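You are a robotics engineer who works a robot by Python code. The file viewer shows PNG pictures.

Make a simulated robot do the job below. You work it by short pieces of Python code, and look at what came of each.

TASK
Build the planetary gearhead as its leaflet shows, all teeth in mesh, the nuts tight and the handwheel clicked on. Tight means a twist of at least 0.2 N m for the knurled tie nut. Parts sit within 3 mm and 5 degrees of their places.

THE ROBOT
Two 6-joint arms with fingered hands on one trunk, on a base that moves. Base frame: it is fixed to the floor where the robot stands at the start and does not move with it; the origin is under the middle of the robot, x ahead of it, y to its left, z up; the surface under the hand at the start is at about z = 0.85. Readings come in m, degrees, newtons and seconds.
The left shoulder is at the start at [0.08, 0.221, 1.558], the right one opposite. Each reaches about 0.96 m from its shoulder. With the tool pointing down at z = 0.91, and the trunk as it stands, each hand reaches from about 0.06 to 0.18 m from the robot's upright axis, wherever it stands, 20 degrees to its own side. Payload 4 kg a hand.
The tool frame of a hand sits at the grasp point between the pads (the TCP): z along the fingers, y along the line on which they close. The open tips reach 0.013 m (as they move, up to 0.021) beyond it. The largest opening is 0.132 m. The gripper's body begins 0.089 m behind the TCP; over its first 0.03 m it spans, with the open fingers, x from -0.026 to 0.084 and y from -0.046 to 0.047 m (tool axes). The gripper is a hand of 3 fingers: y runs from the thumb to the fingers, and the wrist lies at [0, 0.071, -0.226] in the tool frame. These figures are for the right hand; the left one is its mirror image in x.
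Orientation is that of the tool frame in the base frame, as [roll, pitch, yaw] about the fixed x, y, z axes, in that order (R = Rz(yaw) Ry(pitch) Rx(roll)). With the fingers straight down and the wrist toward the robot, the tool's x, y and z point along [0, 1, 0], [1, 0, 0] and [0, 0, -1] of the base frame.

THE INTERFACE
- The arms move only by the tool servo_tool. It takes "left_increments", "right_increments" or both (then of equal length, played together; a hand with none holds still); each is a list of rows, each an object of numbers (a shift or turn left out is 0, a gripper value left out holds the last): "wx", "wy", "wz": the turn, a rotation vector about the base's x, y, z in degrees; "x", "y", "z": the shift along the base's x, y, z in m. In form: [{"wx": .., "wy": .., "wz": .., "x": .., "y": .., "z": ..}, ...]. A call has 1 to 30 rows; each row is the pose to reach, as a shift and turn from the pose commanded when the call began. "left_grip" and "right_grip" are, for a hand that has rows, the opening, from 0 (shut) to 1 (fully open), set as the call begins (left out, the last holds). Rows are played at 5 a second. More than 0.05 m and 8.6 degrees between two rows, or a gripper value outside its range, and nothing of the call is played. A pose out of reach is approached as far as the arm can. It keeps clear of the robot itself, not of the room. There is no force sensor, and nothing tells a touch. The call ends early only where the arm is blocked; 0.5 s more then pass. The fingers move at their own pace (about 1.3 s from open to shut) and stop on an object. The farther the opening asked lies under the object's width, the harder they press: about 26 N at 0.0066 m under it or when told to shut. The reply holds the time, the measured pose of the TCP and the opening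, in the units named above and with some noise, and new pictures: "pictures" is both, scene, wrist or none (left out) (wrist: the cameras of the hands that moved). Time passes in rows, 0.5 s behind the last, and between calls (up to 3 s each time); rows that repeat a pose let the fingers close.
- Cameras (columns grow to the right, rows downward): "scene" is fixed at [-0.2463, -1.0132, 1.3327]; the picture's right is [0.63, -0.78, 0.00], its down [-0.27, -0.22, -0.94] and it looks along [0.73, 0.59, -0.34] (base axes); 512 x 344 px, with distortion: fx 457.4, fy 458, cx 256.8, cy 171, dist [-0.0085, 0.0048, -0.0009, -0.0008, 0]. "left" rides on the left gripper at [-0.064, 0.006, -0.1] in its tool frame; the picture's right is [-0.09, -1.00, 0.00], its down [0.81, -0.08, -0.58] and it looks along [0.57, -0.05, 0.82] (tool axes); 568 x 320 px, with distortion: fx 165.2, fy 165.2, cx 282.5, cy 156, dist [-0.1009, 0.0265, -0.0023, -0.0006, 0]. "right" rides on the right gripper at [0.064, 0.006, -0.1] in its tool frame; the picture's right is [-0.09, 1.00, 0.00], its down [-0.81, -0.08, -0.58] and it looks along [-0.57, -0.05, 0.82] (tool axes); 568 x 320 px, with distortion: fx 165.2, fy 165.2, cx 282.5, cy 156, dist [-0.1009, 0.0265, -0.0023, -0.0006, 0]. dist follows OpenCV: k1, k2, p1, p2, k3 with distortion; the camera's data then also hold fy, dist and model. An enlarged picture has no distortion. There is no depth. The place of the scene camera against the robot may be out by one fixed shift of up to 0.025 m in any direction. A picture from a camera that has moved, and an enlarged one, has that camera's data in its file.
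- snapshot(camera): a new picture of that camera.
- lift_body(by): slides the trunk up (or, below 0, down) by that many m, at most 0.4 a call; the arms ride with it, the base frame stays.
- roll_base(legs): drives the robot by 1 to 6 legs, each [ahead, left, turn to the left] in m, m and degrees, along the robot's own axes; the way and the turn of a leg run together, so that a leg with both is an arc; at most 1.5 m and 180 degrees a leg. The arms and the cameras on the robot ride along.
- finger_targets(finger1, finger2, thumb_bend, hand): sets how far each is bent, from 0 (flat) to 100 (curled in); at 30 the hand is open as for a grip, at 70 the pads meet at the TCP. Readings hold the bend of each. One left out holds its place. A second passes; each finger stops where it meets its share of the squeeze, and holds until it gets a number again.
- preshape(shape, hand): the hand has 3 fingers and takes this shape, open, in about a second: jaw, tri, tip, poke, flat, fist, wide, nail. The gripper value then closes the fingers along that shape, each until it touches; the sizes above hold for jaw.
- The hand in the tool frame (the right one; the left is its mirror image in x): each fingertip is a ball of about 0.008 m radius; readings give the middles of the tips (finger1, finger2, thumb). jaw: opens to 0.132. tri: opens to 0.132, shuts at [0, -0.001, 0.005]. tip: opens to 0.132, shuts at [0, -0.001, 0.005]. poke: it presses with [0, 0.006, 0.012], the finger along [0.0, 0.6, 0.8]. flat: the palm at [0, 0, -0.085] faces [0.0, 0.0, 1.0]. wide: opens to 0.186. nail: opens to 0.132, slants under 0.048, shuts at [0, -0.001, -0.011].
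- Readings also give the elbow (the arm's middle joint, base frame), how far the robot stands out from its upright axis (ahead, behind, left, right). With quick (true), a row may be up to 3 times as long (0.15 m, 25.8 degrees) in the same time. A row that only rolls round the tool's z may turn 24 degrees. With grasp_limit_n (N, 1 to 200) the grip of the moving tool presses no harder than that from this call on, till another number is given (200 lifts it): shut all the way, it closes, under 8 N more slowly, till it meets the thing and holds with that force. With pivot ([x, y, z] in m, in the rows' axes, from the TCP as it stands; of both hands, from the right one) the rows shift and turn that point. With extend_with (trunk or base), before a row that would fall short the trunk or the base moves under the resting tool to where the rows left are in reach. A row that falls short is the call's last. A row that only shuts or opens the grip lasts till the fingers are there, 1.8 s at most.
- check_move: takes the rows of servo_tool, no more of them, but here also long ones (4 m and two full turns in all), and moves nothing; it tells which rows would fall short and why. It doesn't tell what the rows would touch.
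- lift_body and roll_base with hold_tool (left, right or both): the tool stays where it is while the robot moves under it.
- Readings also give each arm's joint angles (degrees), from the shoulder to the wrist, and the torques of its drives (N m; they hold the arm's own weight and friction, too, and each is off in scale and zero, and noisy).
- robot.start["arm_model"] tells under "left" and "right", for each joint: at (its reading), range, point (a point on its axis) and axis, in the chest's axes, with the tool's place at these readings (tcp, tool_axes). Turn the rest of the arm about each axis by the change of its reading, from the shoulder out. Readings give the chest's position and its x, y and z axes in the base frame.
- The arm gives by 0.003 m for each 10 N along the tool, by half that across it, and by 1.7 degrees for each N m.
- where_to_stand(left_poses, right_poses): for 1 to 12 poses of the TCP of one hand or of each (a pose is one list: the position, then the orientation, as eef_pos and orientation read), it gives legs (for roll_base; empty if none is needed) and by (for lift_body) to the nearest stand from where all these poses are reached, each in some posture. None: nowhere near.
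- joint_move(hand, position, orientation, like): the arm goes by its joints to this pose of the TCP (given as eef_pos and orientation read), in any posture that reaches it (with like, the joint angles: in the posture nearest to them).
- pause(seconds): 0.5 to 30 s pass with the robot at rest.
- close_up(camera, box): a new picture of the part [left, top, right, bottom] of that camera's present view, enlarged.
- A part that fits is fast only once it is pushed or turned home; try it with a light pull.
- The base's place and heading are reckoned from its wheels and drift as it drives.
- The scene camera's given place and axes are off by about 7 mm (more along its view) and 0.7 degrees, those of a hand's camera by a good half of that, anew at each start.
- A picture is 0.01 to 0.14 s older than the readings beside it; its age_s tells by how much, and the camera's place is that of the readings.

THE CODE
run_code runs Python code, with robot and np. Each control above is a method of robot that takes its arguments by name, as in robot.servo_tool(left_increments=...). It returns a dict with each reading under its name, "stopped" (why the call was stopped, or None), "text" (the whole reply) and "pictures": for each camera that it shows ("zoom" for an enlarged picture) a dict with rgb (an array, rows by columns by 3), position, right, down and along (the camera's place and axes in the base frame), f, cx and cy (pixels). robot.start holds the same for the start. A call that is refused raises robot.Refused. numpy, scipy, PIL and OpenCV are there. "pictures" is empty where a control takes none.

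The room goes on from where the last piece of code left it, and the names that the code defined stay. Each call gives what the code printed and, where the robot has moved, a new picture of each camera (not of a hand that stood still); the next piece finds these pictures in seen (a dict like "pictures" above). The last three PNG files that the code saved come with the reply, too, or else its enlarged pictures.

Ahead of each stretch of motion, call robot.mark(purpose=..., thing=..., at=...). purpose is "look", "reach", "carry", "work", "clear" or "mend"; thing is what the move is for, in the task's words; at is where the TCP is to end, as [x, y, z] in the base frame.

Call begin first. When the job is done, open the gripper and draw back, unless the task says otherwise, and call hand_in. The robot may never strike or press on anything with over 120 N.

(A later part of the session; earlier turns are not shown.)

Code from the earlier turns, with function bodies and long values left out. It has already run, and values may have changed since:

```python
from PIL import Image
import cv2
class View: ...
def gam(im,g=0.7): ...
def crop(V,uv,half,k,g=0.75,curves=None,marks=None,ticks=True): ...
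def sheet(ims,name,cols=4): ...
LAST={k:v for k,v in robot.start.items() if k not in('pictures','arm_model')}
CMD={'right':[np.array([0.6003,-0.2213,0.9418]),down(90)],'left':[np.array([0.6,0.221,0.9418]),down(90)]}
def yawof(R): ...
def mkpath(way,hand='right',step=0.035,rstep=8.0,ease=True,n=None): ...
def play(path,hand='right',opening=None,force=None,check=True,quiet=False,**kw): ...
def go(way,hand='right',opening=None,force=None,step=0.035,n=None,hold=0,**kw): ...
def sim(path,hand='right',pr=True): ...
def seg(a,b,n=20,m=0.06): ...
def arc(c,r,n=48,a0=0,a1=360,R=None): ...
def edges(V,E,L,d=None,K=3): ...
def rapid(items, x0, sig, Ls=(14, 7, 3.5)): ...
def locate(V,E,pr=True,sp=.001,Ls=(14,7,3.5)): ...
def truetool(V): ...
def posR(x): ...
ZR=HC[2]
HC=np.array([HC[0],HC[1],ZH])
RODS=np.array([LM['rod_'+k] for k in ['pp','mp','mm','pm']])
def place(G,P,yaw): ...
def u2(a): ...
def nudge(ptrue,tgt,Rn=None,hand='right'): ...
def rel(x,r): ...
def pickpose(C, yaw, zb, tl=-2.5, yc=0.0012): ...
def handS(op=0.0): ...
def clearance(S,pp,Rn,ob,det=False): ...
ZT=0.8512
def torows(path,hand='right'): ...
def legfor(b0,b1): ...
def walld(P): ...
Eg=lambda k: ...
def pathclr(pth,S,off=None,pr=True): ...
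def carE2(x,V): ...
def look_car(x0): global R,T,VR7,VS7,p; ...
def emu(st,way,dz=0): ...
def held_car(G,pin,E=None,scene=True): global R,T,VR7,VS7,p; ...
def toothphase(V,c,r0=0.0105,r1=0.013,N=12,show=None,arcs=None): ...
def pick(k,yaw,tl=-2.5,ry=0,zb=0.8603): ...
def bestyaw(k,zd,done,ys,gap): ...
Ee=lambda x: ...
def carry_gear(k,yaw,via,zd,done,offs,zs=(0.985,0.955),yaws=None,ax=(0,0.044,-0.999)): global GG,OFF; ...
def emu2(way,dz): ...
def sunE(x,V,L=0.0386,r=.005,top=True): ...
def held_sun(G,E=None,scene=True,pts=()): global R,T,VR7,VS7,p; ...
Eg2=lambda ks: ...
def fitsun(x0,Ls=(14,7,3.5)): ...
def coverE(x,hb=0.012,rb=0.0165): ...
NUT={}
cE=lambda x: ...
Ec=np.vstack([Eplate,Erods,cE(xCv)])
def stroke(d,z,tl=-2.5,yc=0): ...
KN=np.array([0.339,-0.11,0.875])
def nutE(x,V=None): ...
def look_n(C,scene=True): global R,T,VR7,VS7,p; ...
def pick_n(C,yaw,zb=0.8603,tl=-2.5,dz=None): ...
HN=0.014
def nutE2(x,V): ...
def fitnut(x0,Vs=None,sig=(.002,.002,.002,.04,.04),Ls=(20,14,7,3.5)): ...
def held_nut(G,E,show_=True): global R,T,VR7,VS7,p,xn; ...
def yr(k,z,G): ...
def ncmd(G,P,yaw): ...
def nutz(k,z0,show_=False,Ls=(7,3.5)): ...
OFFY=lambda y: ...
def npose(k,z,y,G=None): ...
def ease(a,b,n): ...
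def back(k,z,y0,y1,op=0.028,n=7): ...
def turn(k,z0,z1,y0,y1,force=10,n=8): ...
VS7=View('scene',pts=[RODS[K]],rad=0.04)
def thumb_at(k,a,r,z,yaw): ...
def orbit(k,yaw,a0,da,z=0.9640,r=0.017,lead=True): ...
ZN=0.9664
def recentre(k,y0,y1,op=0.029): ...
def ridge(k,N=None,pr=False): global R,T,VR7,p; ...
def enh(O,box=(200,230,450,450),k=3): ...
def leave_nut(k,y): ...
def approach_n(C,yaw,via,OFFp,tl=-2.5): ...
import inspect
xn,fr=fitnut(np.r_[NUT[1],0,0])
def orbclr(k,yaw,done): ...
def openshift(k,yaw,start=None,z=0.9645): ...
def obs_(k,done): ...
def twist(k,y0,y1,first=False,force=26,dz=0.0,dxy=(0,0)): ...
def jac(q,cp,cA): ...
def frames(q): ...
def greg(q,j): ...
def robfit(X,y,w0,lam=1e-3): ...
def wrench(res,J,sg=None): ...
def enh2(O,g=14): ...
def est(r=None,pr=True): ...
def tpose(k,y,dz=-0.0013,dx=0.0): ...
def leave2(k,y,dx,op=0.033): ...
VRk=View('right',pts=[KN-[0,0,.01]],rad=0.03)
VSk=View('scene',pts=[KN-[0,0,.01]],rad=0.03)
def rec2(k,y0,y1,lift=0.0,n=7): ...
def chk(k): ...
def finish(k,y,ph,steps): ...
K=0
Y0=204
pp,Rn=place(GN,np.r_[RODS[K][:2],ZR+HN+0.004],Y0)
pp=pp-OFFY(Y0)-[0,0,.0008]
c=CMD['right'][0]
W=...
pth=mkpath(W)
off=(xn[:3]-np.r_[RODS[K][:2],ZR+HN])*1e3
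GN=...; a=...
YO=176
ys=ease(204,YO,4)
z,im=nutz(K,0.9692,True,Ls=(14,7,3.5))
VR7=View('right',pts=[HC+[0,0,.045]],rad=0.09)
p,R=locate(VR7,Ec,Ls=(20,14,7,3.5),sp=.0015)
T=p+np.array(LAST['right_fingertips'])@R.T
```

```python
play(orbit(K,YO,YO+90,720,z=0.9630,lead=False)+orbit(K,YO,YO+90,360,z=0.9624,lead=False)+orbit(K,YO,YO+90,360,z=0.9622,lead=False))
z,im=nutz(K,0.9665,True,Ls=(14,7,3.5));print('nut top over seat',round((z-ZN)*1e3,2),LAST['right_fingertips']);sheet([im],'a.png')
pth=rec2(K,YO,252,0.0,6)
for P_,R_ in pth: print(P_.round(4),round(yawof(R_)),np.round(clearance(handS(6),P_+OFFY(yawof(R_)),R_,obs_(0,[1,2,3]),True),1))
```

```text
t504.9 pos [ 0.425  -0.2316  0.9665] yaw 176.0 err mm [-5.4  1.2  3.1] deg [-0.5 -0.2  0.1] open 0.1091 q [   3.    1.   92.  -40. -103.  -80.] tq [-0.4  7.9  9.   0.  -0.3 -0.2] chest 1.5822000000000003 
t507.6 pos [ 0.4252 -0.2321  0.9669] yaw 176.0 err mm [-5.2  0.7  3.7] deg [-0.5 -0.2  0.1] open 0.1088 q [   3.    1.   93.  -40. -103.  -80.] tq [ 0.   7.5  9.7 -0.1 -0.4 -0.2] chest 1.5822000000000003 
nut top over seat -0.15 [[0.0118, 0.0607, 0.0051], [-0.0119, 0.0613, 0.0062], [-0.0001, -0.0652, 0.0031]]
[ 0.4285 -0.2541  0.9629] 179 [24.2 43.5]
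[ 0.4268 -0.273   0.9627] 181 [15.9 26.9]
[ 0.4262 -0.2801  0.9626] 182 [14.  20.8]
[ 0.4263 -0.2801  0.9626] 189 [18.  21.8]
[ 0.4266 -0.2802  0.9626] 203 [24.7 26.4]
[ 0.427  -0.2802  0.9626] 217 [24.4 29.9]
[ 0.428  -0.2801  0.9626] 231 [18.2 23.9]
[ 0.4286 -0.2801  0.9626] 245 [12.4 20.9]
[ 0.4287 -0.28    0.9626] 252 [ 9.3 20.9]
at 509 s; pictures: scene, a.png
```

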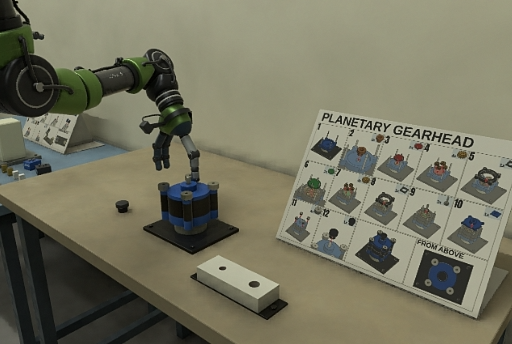

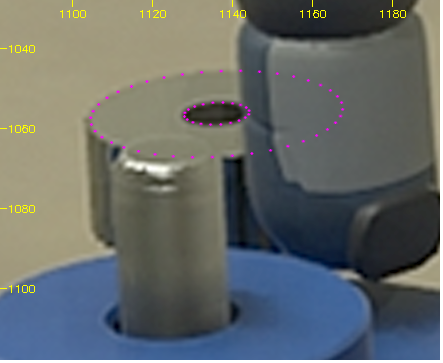

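```python
play([thumb_at(K,YO+90+4,0.026,0.9628,YO),thumb_at(K,YO+90+4,0.036,0.9634,YO)])
play(rec2(K,YO,252,0.003,6)[:-1],opening=0.029,quick=True)
ph,Oa,nt=chk(K)
assert abs(nt[0])<2 and abs(nt[1]-1)<2.5
play([tpose(K,252)]+[tpose(K,y,dx=np.interp(y,[204,228],[-0.003,0])) for y in np.linspace(252,204,7)],opening=0.0,force=200)
ph,O,nt=chk(K);sheet([Oa,O],'a.png')
```

```text
t510.2 pos [ 0.4273 -0.2511  0.9676] yaw 176.1 err mm [-4.3  0.8  3.2] deg [-0.4 -0.2  0.2] open 0.108 q [   6.    1.   93.  -40. -101.  -83.] tq [-0.   7.2 10.1 -0.6 -0.4 -0.2] chest 1.5820000000000003 
t512.6 pos [ 0.4247 -0.2781  0.9669] yaw 252.1 err mm [-4.   1.9  3.7] deg [-0.2 -0.5  0.3] open 0.0294 q [  19.  -10.  104.  -10.  -58. -164.] tq [ 0.6  5.3 10.4  0.1 -0.  -0.2] chest 1.5820000000000003 
   res [ 0.2  -0.16 -0.26  0.03 -0.12  0.03] F tool [0.1 0.4 0.1] T 0.05 tips [[12.1, 22.3, 4.5], [-11.7, 22.5, 5.0], [0.0, -23.9, 3.9]] [61.0, 62.0, 61.0]
knurl phase 3.8 of 10.0 amp 2.9 | hand yaw 252.0 tips r,z [(24.4, -3.8), (25.2, -4.2), (24.5, -5.0)]
nut in tool [ 0.4  0.7 -0.1]
t515.2 pos [ 0.4232 -0.2787  0.9659] yaw 204.0 err mm [-6.2  0.2  3.3] deg [-0.1 -0.4  0.2] open 0.0183 q [  12.   -5.  100.  -35.  -80. -110.] tq [-1.1  7.4 11.4  0.1 -0.1  0. ] chest 1.5818000000000003 
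   res [-1.53  1.12  1.19  0.48  0.2   0.18] F tool [-1.7  2.7 -2.3] T 0.03 tips [[12.4, 13.8, 4.6], [-11.6, 14.9, 3.7], [0.0, -15.7, 2.1]] [67.0, 66.0, 64.0]
knurl phase 9.4 of 10.0 amp 3.0 | hand yaw 204.1 tips r,z [(17.5, -5.4), (18.6, -4.2), (16.7, -4.0)]
nut in tool [ 0.4  1.5 -1.2]
at 515 s; pictures: scene, right, a.png
```

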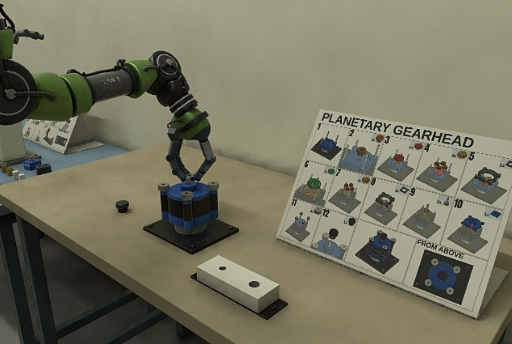

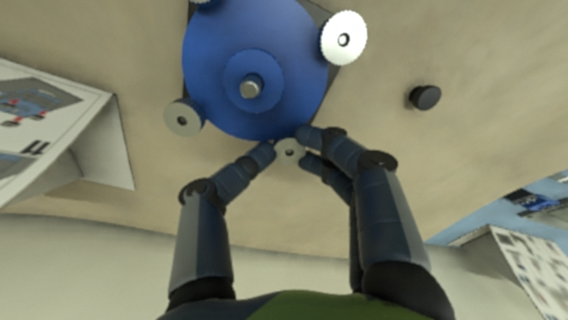

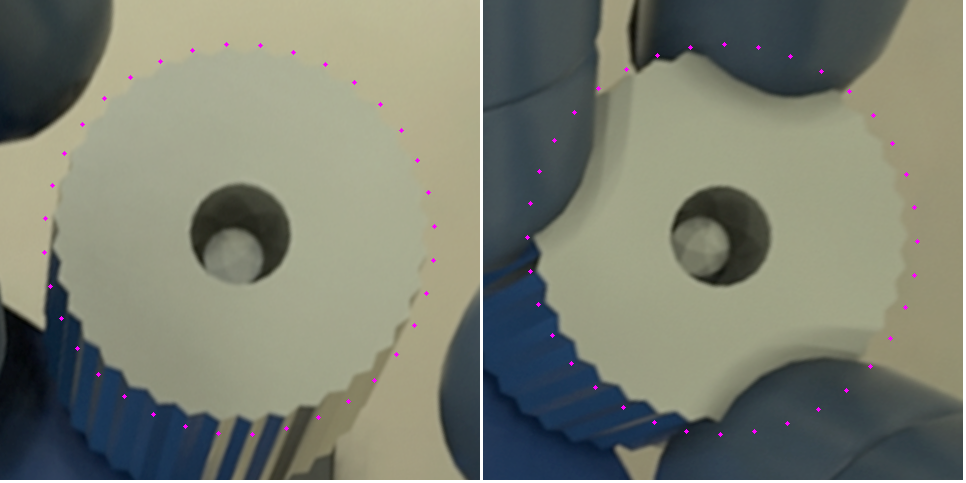

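```python
y,dx,ph=finish(K,204,ph,(-0.005,-0.007,-0.0085,-0.0095))
```

```text
t516.0 pos [ 0.423  -0.2789  0.9658] yaw 196.3 err mm [-8.3 -0.1  3.2] deg [-0.3  0.1  0.5] open 0.0183 q [  12.   -4.   98.  -36.  -85. -103.] tq [-1.2  9.7 12.2  0.3  1.   0.5] chest 1.5814000000000001 
   res [-1.68  3.1   2.09  0.73  1.27  0.64] F tool [-6.3  1.9 -0.1] T 0.05 tips [[12.4, 13.8, 4.6], [-11.6, 14.9, 3.7], [0.0, -15.7, 2.1]] [67.0, 66.0, 64.0]
knurl phase 5.3 of 10.0 amp 2.5 | hand yaw 196.2 tips r,z [(17.3, -5.3), (18.5, -4.3), (16.9, -4.0)]
nut in tool [ 0.3  1.8 -1.2]
   nut turned 4.1
t516.7 pos [ 0.423  -0.2797  0.9645] yaw 188.0 err mm [-10.2  -0.6   1.9] deg [-0.5  0.5  0.2] open 0.0182 q [ 12.  -2.  96. -38. -90. -96.] tq [-0.8 12.3 13.9 -0.   2.1  0.7] chest 1.5812000000000002 
   res [-1.2   5.46  3.83  0.43  2.47  0.87] F tool [-10.5   0.5   0.2] T -0.18 tips [[11.8, 13.3, 5.4], [-11.6, 14.9, 3.7], [0.0, -15.7, 2.1]] [67.0, 66.0, 64.0]
knurl phase 1.5 of 10.0 amp 2.6 | hand yaw 187.9 tips r,z [(17.2, -6.1), (18.2, -4.4), (16.6, -3.8)]
nut in tool [-0.1  1.7 -1.1]
   nut turned 3.9
t517.5 pos [ 0.4227 -0.2795  0.9644] yaw 180.4 err mm [-11.9   0.6   1.8] deg [-0.7  0.4  0.6] open 0.0182 q [ 12.  -1.  95. -38. -95. -90.] tq [ 0.1 13.3 14.5 -0.4  2.7  1.1] chest 1.5812000000000002 
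   res [-0.3   6.2   4.48  0.04  3.13  1.3 ] F tool [-13.7  -0.4   2.5] T -0.02 tips [[11.8, 13.3, 5.4], [-11.6, 14.9, 3.7], [0.0, -15.7, 2.1]] [67.0, 66.0, 64.0]
knurl phase 5.6 of 10.0 amp 2.3 | hand yaw 180.3 tips r,z [(17.3, -6.1), (18.4, -4.3), (16.4, -3.8)]
nut in tool [-0.1  1.7 -1.1]
   nut turned 5.9
t518.2 pos [ 0.4236 -0.2793  0.9654] yaw 172.4 err mm [-11.8   2.    2.8] deg [-0.9  0.5  0.6] open 0.0178 q [  12.    0.   93.  -38. -100.  -84.] tq [-0.5 14.4 15.5 -1.4  3.3  1.3] chest 1.5810000000000002 
   res [-0.92  6.96  5.58 -0.96  3.77  1.49] F tool [-16.2  -1.3   2.3] T -0.14 tips [[11.8, 13.3, 5.4], [-11.6, 14.9, 3.7], [0.0, -15.7, 2.1]] [67.0, 66.0, 64.0]
knurl phase 0.0 of 10.0 amp 2.1 | hand yaw 172.2 tips r,z [(17.4, -6.3), (18.2, -4.5), (16.5, -3.9)]
nut in tool [-0.1  1.7 -1.2]
   nut turned 5.6
at 518 s; pictures: scene, right, a.png
```

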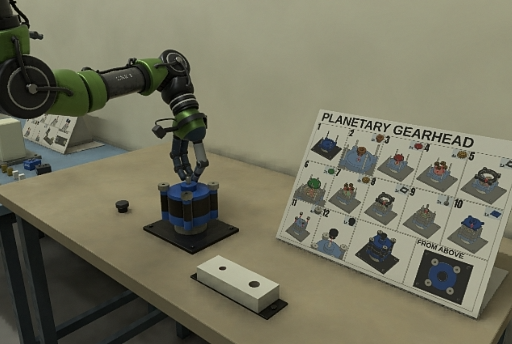

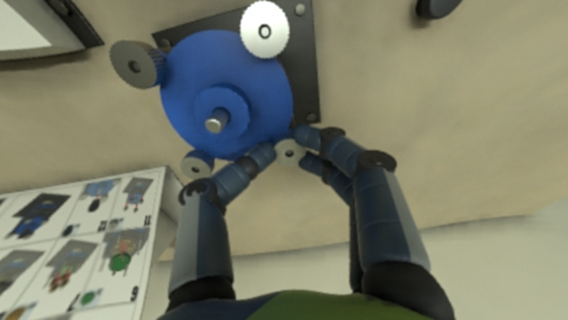

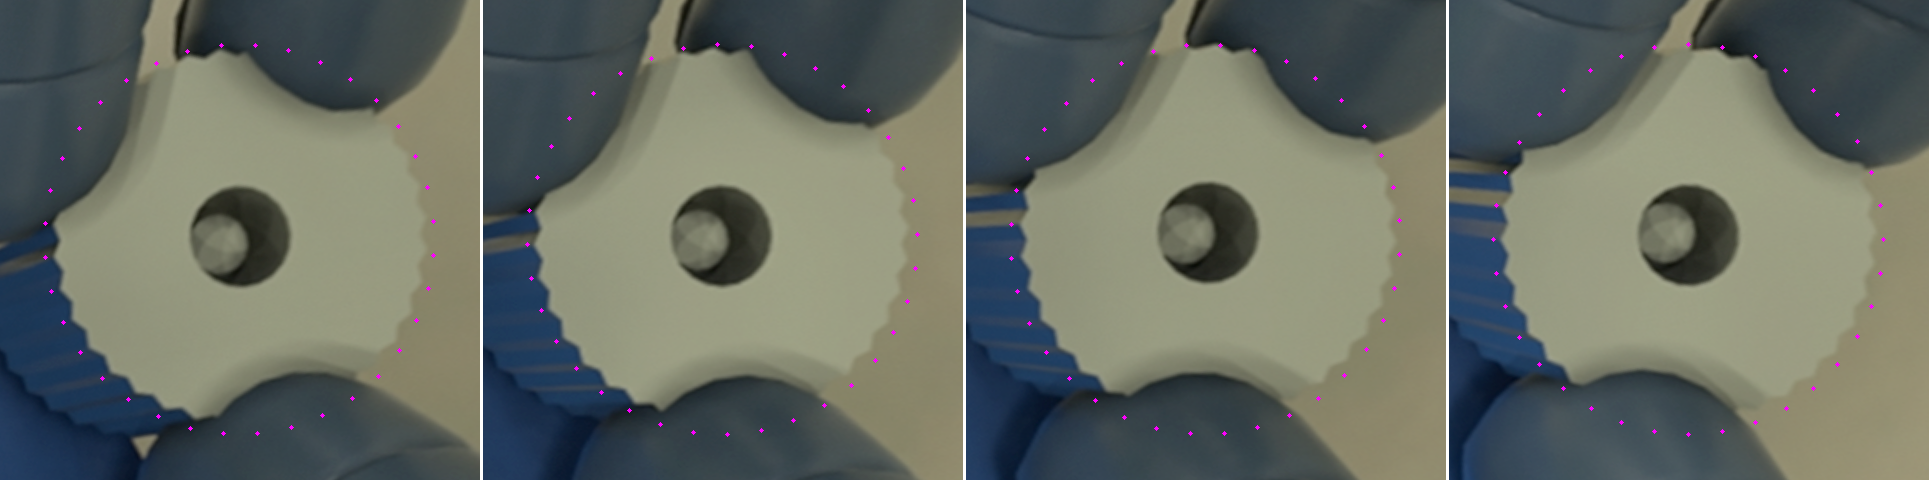

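```python
y,dx,ph=finish(K,172,ph,(-0.0095,))
```

```text
t518.9 pos [ 0.4221 -0.2784  0.9652] yaw 164.5 err mm [-12.9   4.1   2.6] deg [-0.7  0.7  0.7] open 0.0178 q [  12.    2.   92.  -37. -104.  -78.] tq [ 2.3 15.3 15.5 -2.1  3.1  1.3] chest 1.5814000000000001 
   res [ 1.87  7.6   5.69 -1.65  3.64  1.51] F tool [-16.7  -2.9   0.7] T -0.10 tips [[11.8, 13.3, 5.4], [-12.8, 16.1, 5.3], [0.0, -15.7, 2.1]] [68.0, 66.0, 64.0]
knurl phase 5.5 of 10.0 amp 1.5 | hand yaw 164.5 tips r,z [(17.5, -6.2), (19.7, -6.0), (16.5, -3.7)]
nut in tool [-0.4  1.6 -1.1]
   nut turned 4.5
at 519 s; pictures: scene, right, a.png
```

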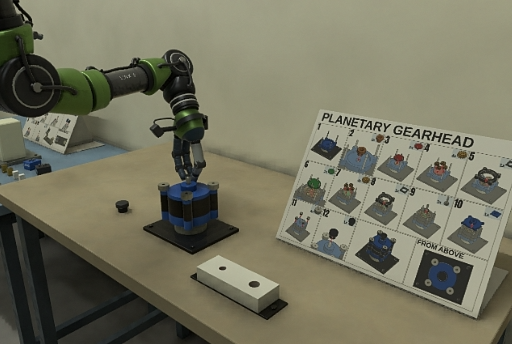

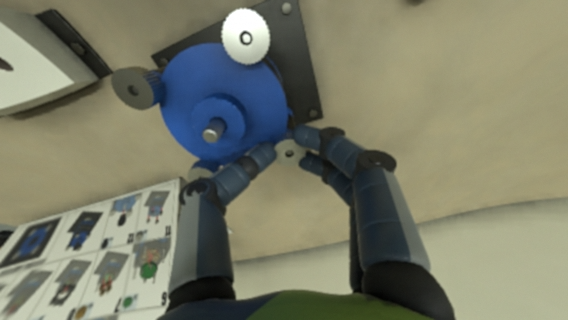

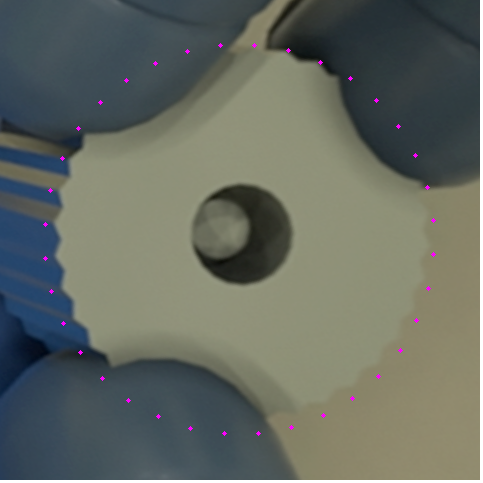

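```python
play([tpose(K,163,dx=-0.004),tpose(K,156,dx=-0.001)]);ph2,O,nt=chk(K);print('turned',(ph-ph2+3)%10-3);sheet([O],'a.png')
```

```text
t519.9 pos [ 0.4191 -0.2795  0.9655] yaw 156.5 err mm [-7.5  0.7  2.9] deg [-0.5 -0.   0.7] open 0.0183 q [  12.    2.   92.  -36. -108.  -71.] tq [ 2.  10.5 11.3 -1.3  0.6  0.5] chest 1.5810000000000002 
   res [ 1.52  2.74  1.59 -0.93  1.17  0.65] F tool [-6.4 -1.7  0.2] T 0.08 tips [[12.1, 9.7, 4.1], [-11.6, 17.6, 4.8], [-0.5, -16.4, 1.4]] [69.0, 65.0, 64.0]
knurl phase 6.0 of 10.0 amp 0.6 | hand yaw 156.1 tips r,z [(16.9, -5.1), (18.5, -5.3), (18.1, -3.3)]
nut in tool [-2.5  2.1 -1.2]
turned -0.527068318900433
at 520 s; pictures: scene, right, a.png
```

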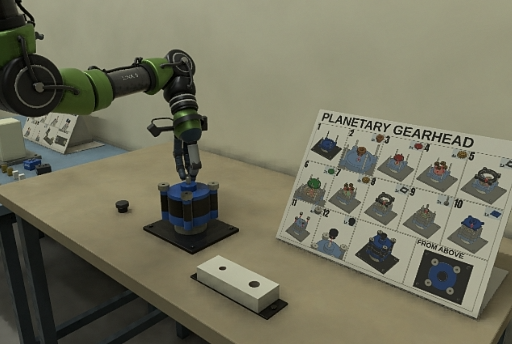

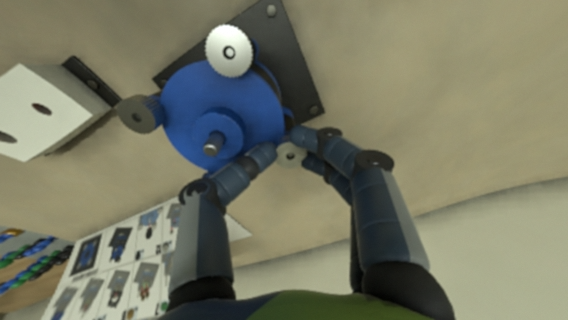

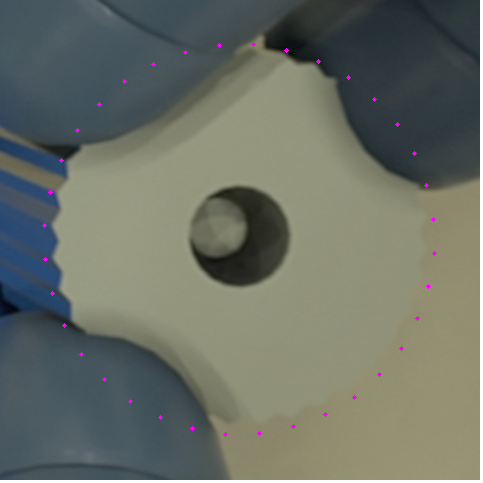

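```python
sheet([crop(VSk,VSk.proj(KN-[0,0,.01])[0],(70,60),5,g=.5),crop(VRk,VRk.proj(KN-[0,0,.01])[0],(260,240),1.25,g=.5)],'a.png')
r=robot.close_up(camera='scene',box=[295,220,365,267]);Image.fromarray(r['pictures']['zoom']['rgb']).resize((1024,688),Image.BICUBIC).save('b.png')
r=robot.close_up(camera='scene',box=[345,225,480,316]);Image.fromarray(r['pictures']['zoom']['rgb']).resize((1024,688),Image.BICUBIC).save('c.png')
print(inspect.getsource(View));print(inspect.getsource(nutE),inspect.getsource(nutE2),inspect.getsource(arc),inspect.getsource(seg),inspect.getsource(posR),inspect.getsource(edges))
```

```text
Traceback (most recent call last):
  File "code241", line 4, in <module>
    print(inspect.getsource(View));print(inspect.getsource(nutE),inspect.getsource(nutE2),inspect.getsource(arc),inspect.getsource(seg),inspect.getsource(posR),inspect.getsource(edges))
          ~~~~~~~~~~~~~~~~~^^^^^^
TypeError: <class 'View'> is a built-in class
at 520 s; pictures: a.png, b.png, c.png
```

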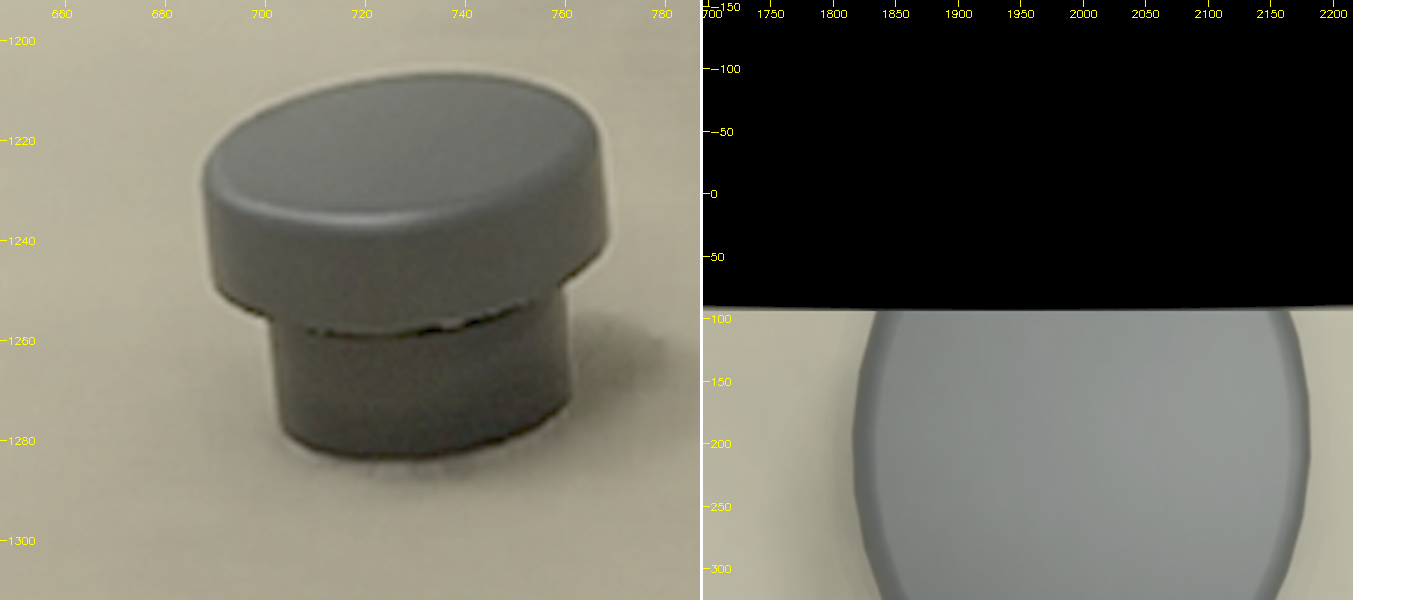

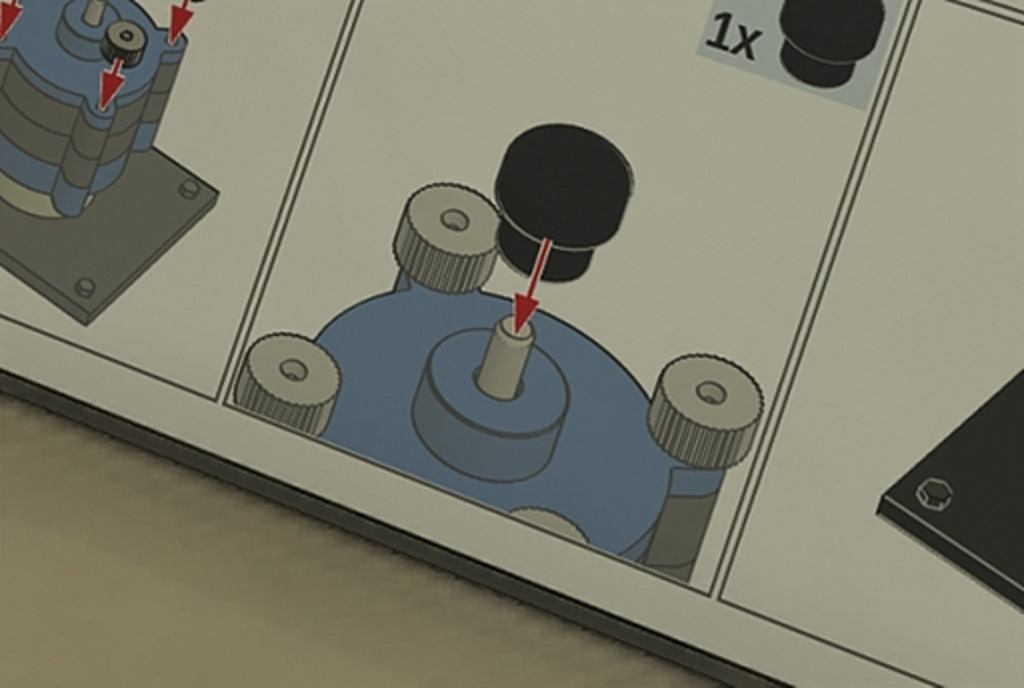

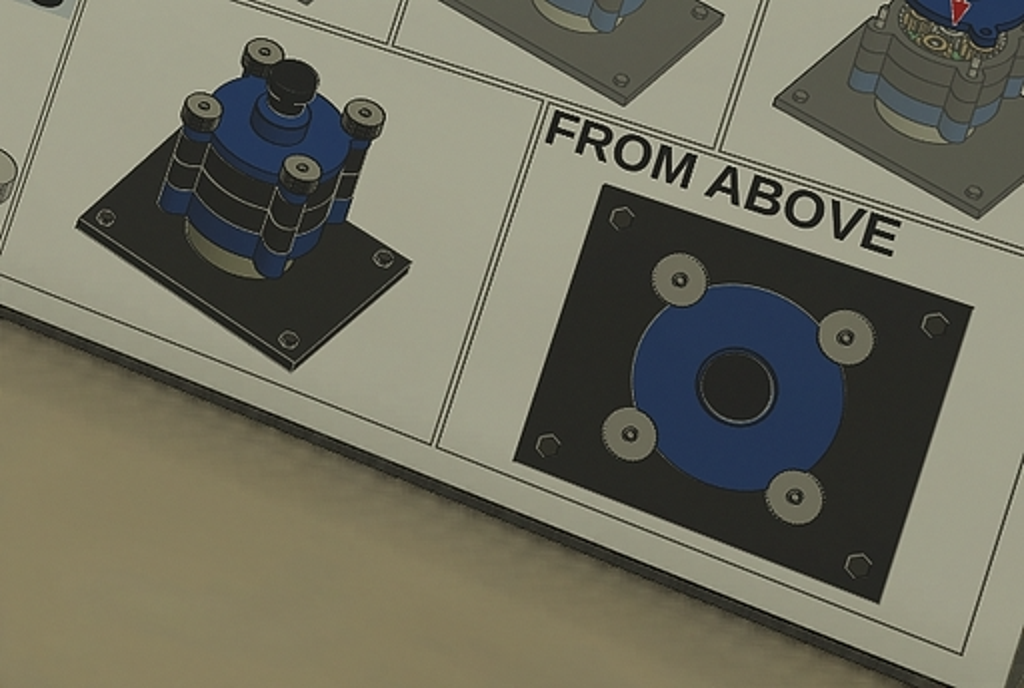

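```python
ims=[robot.close_up(camera='scene',box=[345,222,430,279])['pictures']['zoom']['rgb'].astype(float) for _ in range(6)]
I=np.mean(ims,0);print(I.shape);c_=I[25:135,170:300];Image.fromarray(gam(cv2.resize(c_,None,fx=7,fy=7,interpolation=cv2.INTER_CUBIC).clip(0,255).astype(np.uint8),.55)).save('b.png')
print([a for a in dir(VR7) if not a.startswith('_')])
```

```text
(346, 512, 3)
['H', 'R0', 'W', 'add', 'addpts', 'base', 'cam', 'cx', 'cy', 'd', 'f', 'img', 'init0', 'mag', 'onz', 'ortho', 'p', 'pose', 'proj', 'ray', 'rd', 't0', 'w']
at 520 s; pictures: b.png
```

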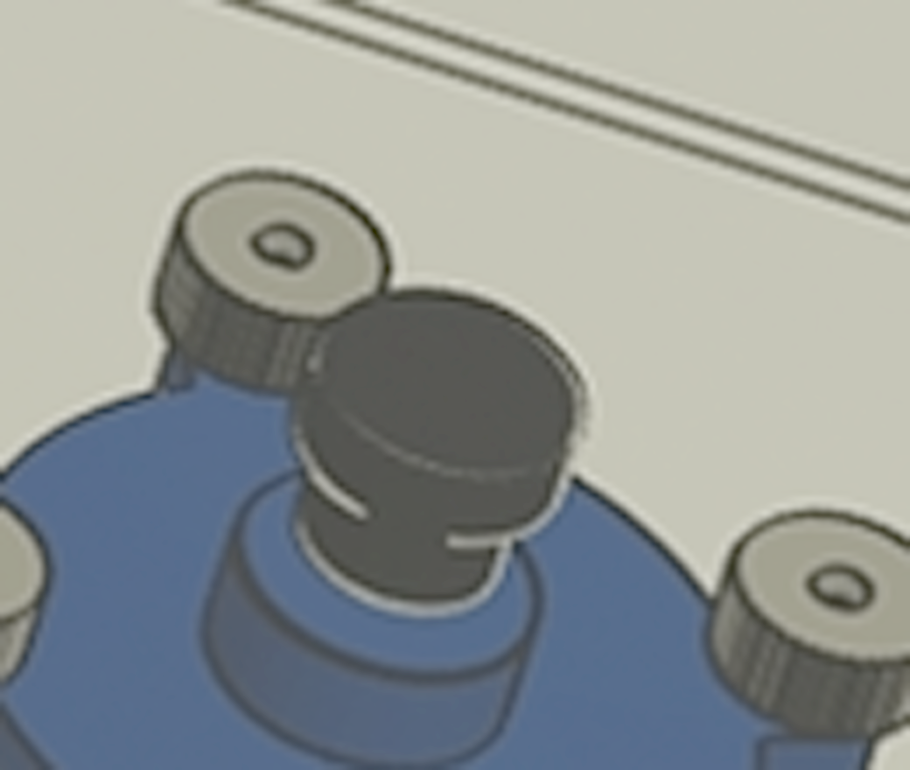

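```python
def knobE(x,V,dims):
    rc,hc,rh,H=dims;Rb=posR(x);c=np.array(x[:3]);a=Rb[:,2];t=V.pose()[1];v=t-c;d=np.linalg.norm(v-a*(v@a));az=np.degrees(np.arctan2(v[1],v[0]));el=np.degrees(np.arctan2(v@a,d));rf=0.0012
    e=np.radians(el)
    # far rim (rounded edge silhouette), cap sides, cap lower edge, hub sides, hub foot
    E=[arc(c-a*rf*(1-np.cos(e)),rc-rf*(1-np.sin(e)),24,az+110,az+250,R=Rb),arc(c-a*hc,rc,20,az-75,az+75,R=Rb)]
    for s in (1,-1):
        u_=Rb@np.r_[u2(az+s*np.degrees(np.arccos(rc/d))),0];E.append(seg(c-a*.0015+rc*u_,c-a*hc+rc*u_,6))
    z0=hc+np.sqrt(rc**2-rh**2)*np.tan(e)
    if z0<H-0.002:
        for s in (1,-1):
            u_=Rb@np.r_[u2(az+s*np.degrees(np.arccos(rh/d))),0];E.append(seg(c-a*min(hc+np.sqrt(.015**2-.011**2)*np.tan(e),0.021)+rh*u_,c-a*H+rh*u_,6))
    if hc+(rc-rh)*np.tan(e)<H-0.002: E.append(arc(c-a*H,rh,16,az-55,az+55,R=Rb))
    return np.vstack(E)
VRn=View('right',pts=[HC+[0,0,.045]],rad=0.09);VRn.addpts([KN],0.03);locate(VRn,Ec,Ls=(20,14,7,3.5),sp=.0015)
x0=np.r_[0.339,-0.11,0.015,0.010,0.011,0.024]
f=lambda x,V:(knobE(np.r_[x[:2],ZT+x[5],0,0],V,x[2:]),None)
x,fr,sd=rapid([(V,lambda x,V=V:f(x,V)) for V in (VSk,VRk,VRn)],x0,[.004,.004,.001,.001,.001,.002],Ls=(28,20,14,7,3.5));print(x,fr,sd)
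KD=x[2:].copy();KN=np.r_[x[:2],ZT+x[5]]
sheet([crop(V,V.proj(KN-[0,0,.01])[0],h,600/2/h[1],g=.5,curves=[f(x,V)[0][:,:3]]) for V,h in ((VSk,(70,60)),(VRk,(260,260)),(VRn,(200,200)))],'a.png')
```

```text
locate inl 0.43 d [-0.09 -0.04 -0.03] [-0.71 -0.4   0.34] true [ 0.4196 -0.2789  0.9651] yaw 156.15 true-cmd [-7.04  1.3   2.51]
[ 0.3477 -0.1048  0.0148  0.0106  0.0111  0.0238] 0.4009433962264151 [0.0001 0.0001 0.0001 0.0002 0.0002 0.0001]
at 520 s; pictures: none, as the robot has not moved
```

View a.png

```text
The path a.png is not an absolute path, it should start with `/`. Maybe you meant /a.png?
```

```python
sheet([crop(V,V.proj(KN-[0,0,.01])[0],h,600/2/h[1],g=.5,curves=[f(x,V)[0][:,:3]]) for V,h in ((VSk,(70,60)),(VRk,(260,260)),(VRn,(200,200)))],'k.png')
```

```text
at 520 s; pictures: none, as the robot has not moved
```

```python
sheet([crop(V,V.proj(KN-[0,0,.01])[0],h,520/2/h[1],g=.5,curves=[f(x,V)[0][:,:3]]) for V,h in ((VSk,(60,60)),(VRk,(260,260)),(VRn,(200,200)))],'a.png')
```

```text
at 520 s; pictures: a.png
```

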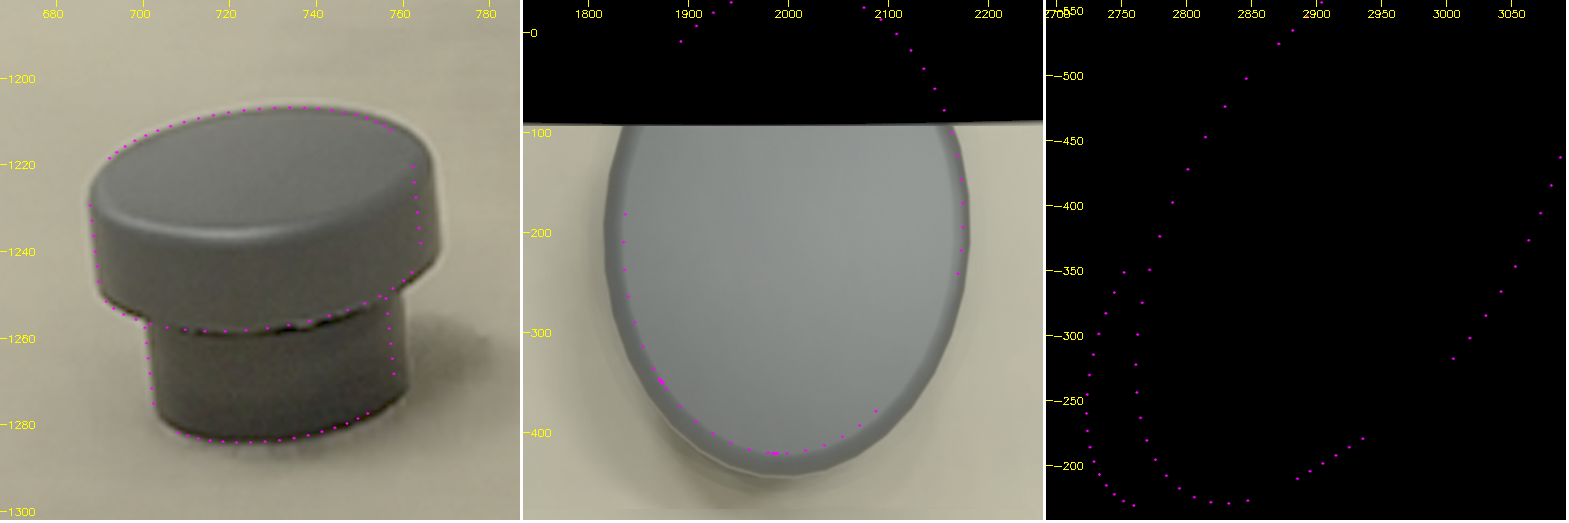

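```python
x0=np.r_[0.3482,-0.1054,0.0158,0.0106,0.0115,0.0238]
x,fr,sd=rapid([(V,lambda x,V=V:f(x,V)) for V in (VSk,)],x0,[.003,.003,.001,.001,.001,.002],Ls=(7,3.5));print(x,fr,sd)
x,fr,sd=rapid([(V,lambda x,V=V:f(x,V)) for V in (VSk,VRk)],x,[.003,.003,.001,.001,.001,.002],Ls=(7,3.5));print(x,fr,sd)
KD=x[2:].copy();KN=np.r_[x[:2],ZT+x[5]]
sheet([crop(V,V.proj(KN-[0,0,.01])[0],h,620/2/h[1],g=.5,curves=[f(x,V)[0][:,:3]]) for V,h in ((VSk,(60,60)),(VRk,(260,260)))],'a.png')
```

```text
[ 0.3483 -0.1054  0.0158  0.0098  0.0118  0.0235] 0.9880952380952381 [0.0002 0.0003 0.0001 0.0002 0.0001 0.0002]
code243:7: RuntimeWarning: invalid value encountered in arccos
  u_=Rb@np.r_[u2(az+s*np.degrees(np.arccos(rc/d))),0];E.append(seg(c-a*.0015+rc*u_,c-a*hc+rc*u_,6))
[nan nan nan nan nan nan] 0.0 [nan nan nan nan nan nan]
Traceback (most recent call last):
  File "code246", line 5, in <module>
    sheet([crop(V,V.proj(KN-[0,0,.01])[0],h,620/2/h[1],g=.5,curves=[f(x,V)[0][:,:3]]) for V,h in ((VSk,(60,60)),(VRk,(260,260)))],'a.png')
           ~~~~^^^^^^^^^^^^^^^^^^^^^^^^^^^^^^^^^^^^^^^^^^^^^^^^^^^^^^^^^^^^^^^^^^^^^^
  File "code13", line 65, in crop
    x0,y0=int(round(uv[0]-hx)),int(round(uv[1]-hy));M=np.array([[k,0,-k*x0],[0,k,-k*y0]],float)
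              ~~~~~^^^^^^^^^^
ValueError: cannot convert float NaN to integer
at 520 s; pictures: none, as the robot has not moved
```

```python
def knobE(x,V,dims,az0=None):
    rc,hc,rh,H=dims;Rb=posR(x);c=np.array(x[:3]);t=Rb.T@(V.pose()[1]-c);rf=0.0012;E=[]
    t0=V.pose()[1]-(c if az0 is None else az0)
    for a in np.arange(0,360,7.5):
        e=np.r_[u2(a),0];tg=np.r_[u2(a+90),0];vr=t@e-rc;vr0=t0@e-rc;d0=np.hypot(*t0[:2])
        if vr0<-0.12*d0 :
            n=np.array([t[2],-vr]);n/=np.linalg.norm(n);E.append(np.r_[e*(rc-rf+rf*n[0])+[0,0,-rf+rf*n[1]],tg])
        elif vr0>0.12*d0: E.append(np.r_[e*rc+[0,0,-hc],tg])
        if t0@e>0.55*d0 and hc+(rc-rh)*t0[2]/max(d0-rc,1e-4)<H-0.003: E.append(np.r_[e*rh+[0,0,-H],tg])
    d=np.hypot(*t[:2]);az=np.degrees(np.arctan2(t[1],t[0]))
    if np.hypot(*t0[:2])>0.5*t0[2]:
        for s in (1,-1):
            e=np.r_[u2(az+s*np.degrees(np.arccos(rc/d))),0];E+=list(seg(e*rc-[0,0,.002],e*rc-[0,0,hc],6))
            if V.cam=='scene': e=np.r_[u2(az+s*np.degrees(np.arccos(rh/d))),0];E+=list(seg(e*rh-[0,0,0.0155],e*rh-[0,0,H],6))
    E=np.array(E);return np.hstack([E[:,:3]@Rb.T+c,E[:,3:]@Rb.T])
KN=np.array([0.3483,-0.1054,0.8747])
f=lambda x,V:(knobE(np.r_[x[:2],ZT+x[5],0,0],V,x[2:],KN),None)
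x,fr,sd=rapid([(V,lambda x,V=V:f(x,V)) for V in (VSk,VRk)],np.r_[KN[:2],.0158,.0098,.0118,.0235],[.003,.003,.001,.001,.001,.002],Ls=(10,7,3.5));print(x,fr,sd)
KD=x[2:].copy();KN=np.r_[x[:2],ZT+x[5]]
sheet([crop(V,V.proj(KN-[0,0,.01])[0],h,620/2/h[1],g=.5,curves=[f(x,V)[0][:,:3]]) for V,h in ((VSk,(60,60)),(VRk,(260,260)))],'a.png')
```

```text
[ 0.3485 -0.1049  0.0158  0.0098  0.0118  0.0233] 0.8548387096774194 [0.0001 0.     0.     0.0002 0.0001 0.0001]
at 520 s; pictures: a.png
```

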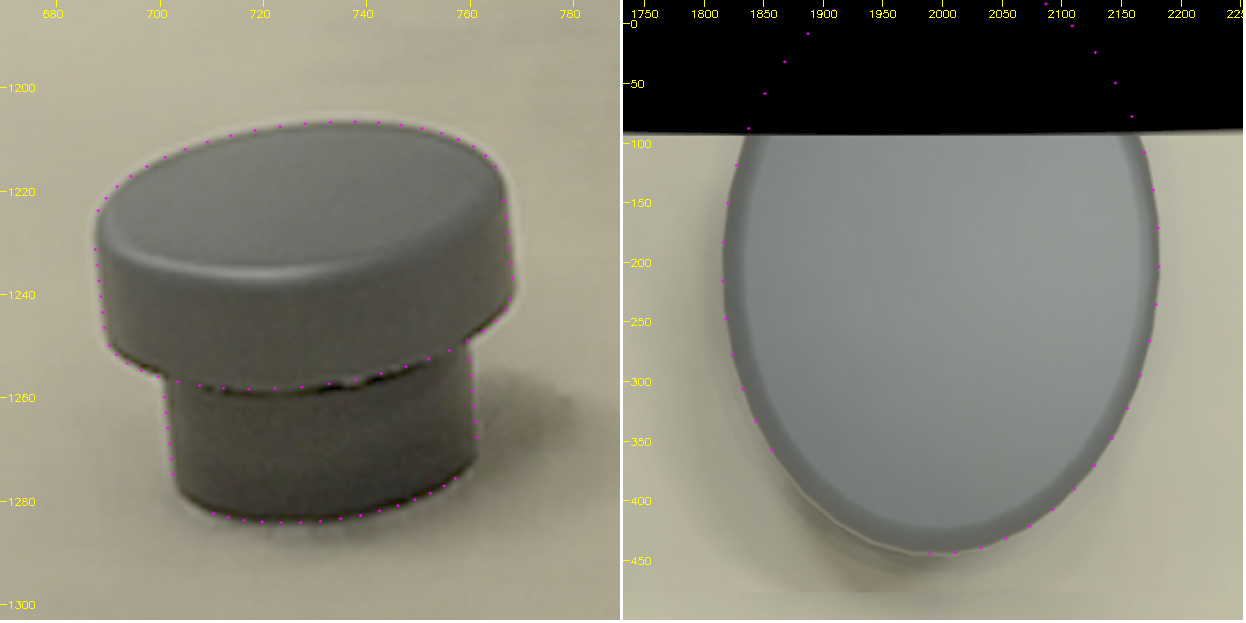

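```python
KD=np.array([0.0158,0.0098,0.0118,0.0235]);KN=np.array([0.3485,-0.1049,0.8747])
robot.mark(purpose='clear',thing='knurled tie nut',at=[float(RODS[0][0]),float(RODS[0][1]),0.99])
a=tpose(0,156,dx=-0.002);sh=a[1][:,1]*0.0015
play([(a[0]+sh,a[1]),(a[0]+sh+[0,0,.003],a[1]),(a[0]+sh+[0,0,.012],a[1]),(a[0]+sh*2+[0,0,.024],a[1])],opening=0.032,force=10)
c=CMD['right'][0];YK=195
pp,Rn=pickpose(KN,YK,0.890,-2.5);pp=pp-np.array([-0.0042,0.0015,0.003])
W=[(c+[-0.002,0.018,0.008],159,0.02),(np.array([0.385,-0.175,0.98]),180,0.045),(pp+[0,0,0.035],Rn,.03),(pp+[0,0,0.01],Rn,0.015),(pp,Rn,0.006)];pth=mkpath(W);sim(pth)
for P_,R_ in pth[:7]: print(P_.round(3),round(yawof(R_)),np.round(clearance(handS(14),P_+OFFY(180),R_,obs_(9,[0,1,2,3]),True),1))
print(robot.check_move(right_increments=torows(pth))['text'].split('\n')[0])
```

```text
t521.2 pos [ 0.4253 -0.2752  0.9901] yaw 156.1 err mm [-3.4  2.6  3.4] deg [-0.3 -0.1  0.3] open 0.0313 q [  12.    2.   96.  -36. -112.  -73.] tq [-0.4  7.6  9.5 -0.4 -0.8 -0.3] chest 1.5819000000000003 
n 12 min [ -18.   -5.   86.  -39. -113.  -77.    0.] max [ 10.5   4.2  99.1 -35.5 -94.6 -71.3   0. ]
[ 0.428 -0.269  0.993] 158 [20.8 18.2]
[ 0.423 -0.248  0.994] 163 [30.4 18.3]
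[ 0.408 -0.217  0.99 ] 170 [47.5 26.9]
[ 0.39  -0.185  0.983] 177 [70.2 51.1]
[ 0.378 -0.159  0.973] 183 [87.8 63.4]
[ 0.365 -0.133  0.957] 187 [104.6  74.8]
[ 0.356 -0.113  0.938] 192 [120.2  86.7]
every row is in reach
at 521 s; pictures: scene, right
```

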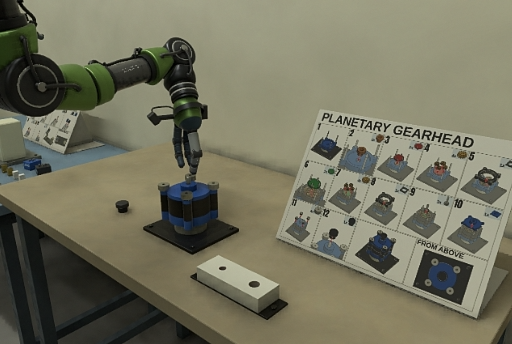

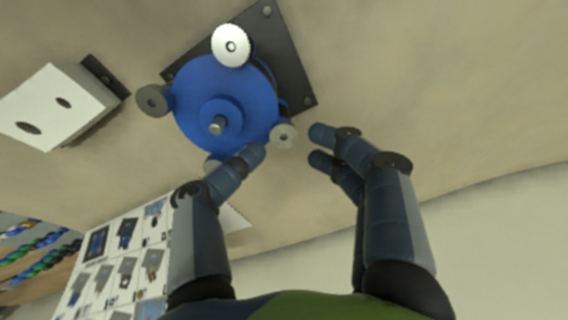

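```python
robot.mark(purpose='reach',thing='handwheel',at=[float(KN[0]),float(KN[1]),0.873])
play(pth,opening=0.044)
def look_k(C):
    global VR7,VS7,p,R,T
    VR7=View('right',pts=[C],rad=0.04);VS7=View('scene',pts=[C+[0,0,.01]],rad=0.055);E=knobE(np.r_[C,0,0],VR7,KD)
    x,fr,sd=rapid([(VR7,lambda x:(E,x))],np.zeros(6),[np.radians(.1)]*3+[.0012,.0012,.0005],(28,14,7,3.5));VR7.d=x
    p,R=truetool(VR7);T=p+np.array(LAST['right_fingertips'])@R.T
    print('inl %.2f'%fr,'d',(x[3:]*1e3).round(1),'true',p,'true-cmd',((p-CMD['right'][0])*1e3).round(1),'knob in tool',(R.T@(C-p)*1e3).round(1),'tips over top',((T[:,2]-C[2])*1e3).round(1))
def showk(x,hs=(130,110),hr=(400,300),extra=()):
    sheet([crop(V,V.proj(np.array(x[:3])-[0,0,.01])[0],h,620/2/h[1],g=.6,curves=[knobE(x,V,KD)[:,:3]]+[e[:,:3] for e in extra]) for V,h in ((VS7,hs),(VR7,hr))],'a.png')
look_k(KN);showk(np.r_[KN,0,0],hs=(150,130))
```

```text
t523.9 pos [ 0.3487 -0.106   0.8936] yaw 195.2 err mm [-4.4  1.7  3.1] deg [-0.5 -0.5  0.2] open 0.0437 q [-19.  -5.  87. -36. -95. -70.] tq [ 1.5  6.2  8.1 -0.3 -0.5 -0.2] chest 1.5819000000000003 
inl 0.87 d [-0.7  1.5  0.9] true [ 0.3484 -0.1051  0.8933] true-cmd [-4.6  2.6  2.8] knob in tool [-0.  -0.4 18.6] tips over top [14.9 14.4 13.6]
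at 524 s; pictures: scene, right, a.png
```

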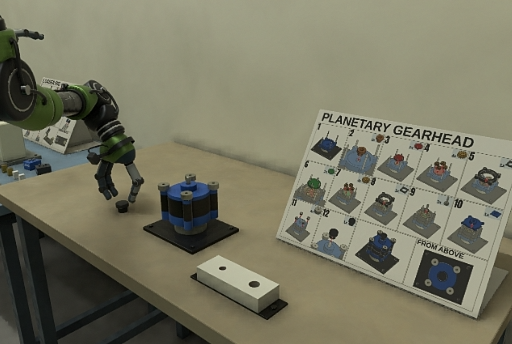

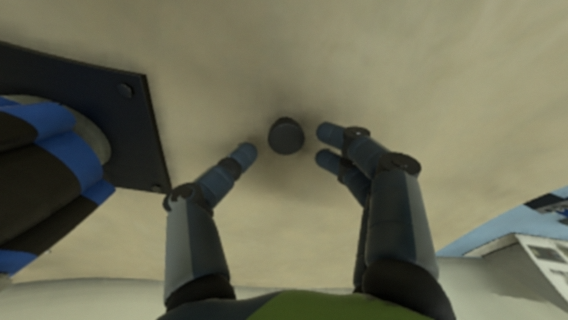

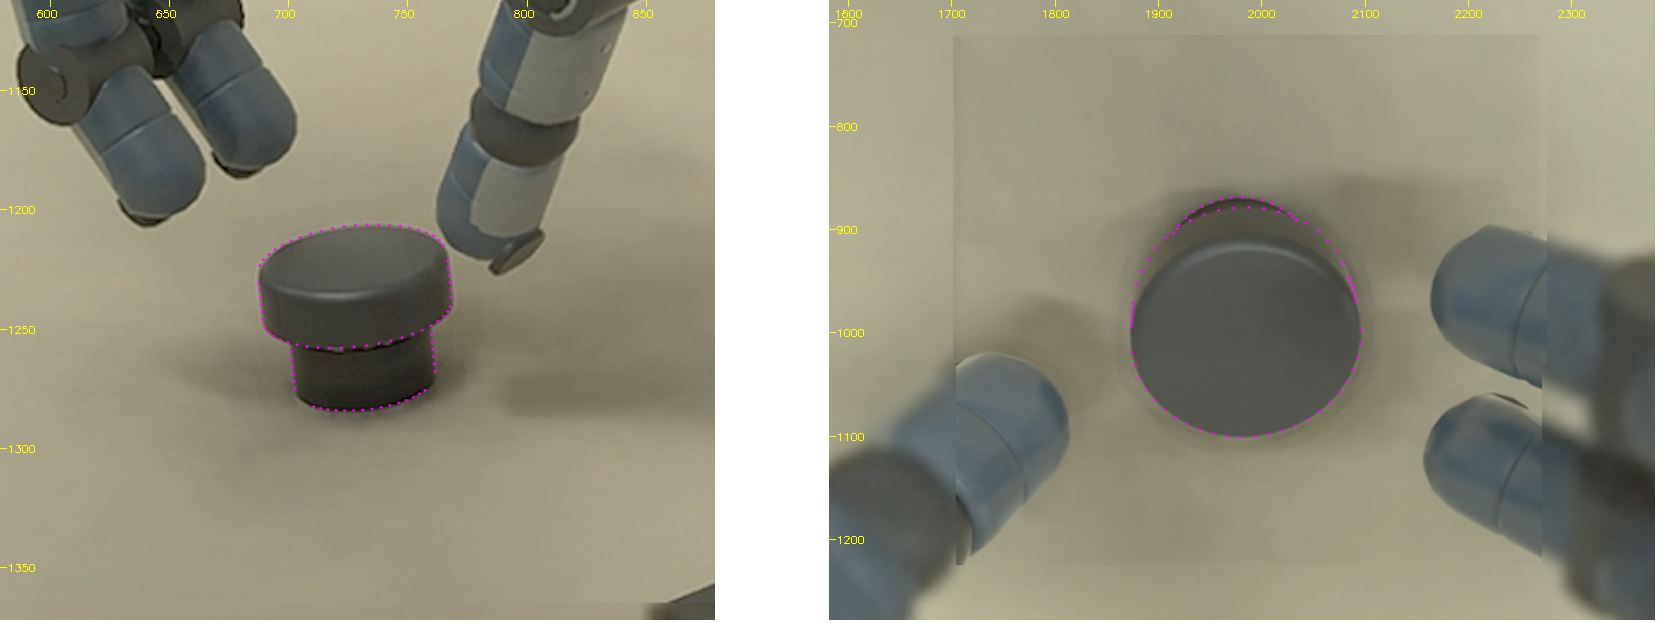

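```python
pp,Rn=pickpose(KN,YK,0.8710,-2.5,yc=0.0005);pt=p.copy();pt[2]=CMD['right'][0][2]+0.0031
w=nudge(pt,pp,Rn)
go([(w[0]+[0,0,0.009],Rn),(w[0],Rn,0.004)],step=0.006)
go([(CMD['right'][0],None)],opening=0.0,force=10,n=1)
print(LAST['right_fingertips'],LAST['right_bend'])
look_k(KN)
def fitk(x0,Ls=(14,7,3.5),sig=(.002,.002,.002,.04,.04)):
    c0=np.array(x0[:3]);x,fr,sd=rapid([(V,(lambda x,V=V:(knobE(x,V,KD,c0),None))) for V in (VR7,VS7)],x0,sig,Ls=Ls);return x,fr
xk,fr=fitk(np.r_[KN,0,0]);print(xk[:3],np.degrees(xk[3:]).round(1),fr);GK=rel(xk,15.8);showk(xk)
```

```text
t525.3 pos [ 0.3488 -0.1067  0.8742] yaw 195.1 err mm [-4.5  1.5  2.7] deg [-0.5 -0.4  0.1] open 0.0437 q [-19.  -4.  83. -36. -92. -68.] tq [ 0.5  6.2  8.2 -0.3 -0.5 -0.4] chest 1.5819000000000003 
t526.8 pos [ 0.3487 -0.107   0.8737] yaw 195.2 err mm [-4.6  1.2  2.2] deg [-0.5 -0.4  0.2] open 0.0252 q [-19.  -4.  83. -36. -92. -68.] tq [ 0.2  6.2  8.8 -0.4 -0.6 -0.2] chest 1.5819000000000003 
[[0.0126, 0.0189, 0.0044], [-0.0117, 0.0204, 0.0054], [-0.0002, -0.0199, 0.0027]] [63.0, 63.0, 62.0]
inl 0.75 d [0. 1. 0.] true [ 0.3488 -0.1057  0.8734] true-cmd [-4.5  2.4  1.9] knob in tool [ 0.   0.9 -1.3] tips over top [-5.2 -6.  -4.7]
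[ 0.3481 -0.1046  0.8752] [-1.7 -0.8] 0.7548387096774194
in tool [ 0.39  1.36 -1.8 ] [ 0.002  0.064 -0.998] tips radial/above [(5.9, -5.0), (7.1, -6.0), (5.1, -5.9)]
at 527 s; pictures: scene, right, a.png
```

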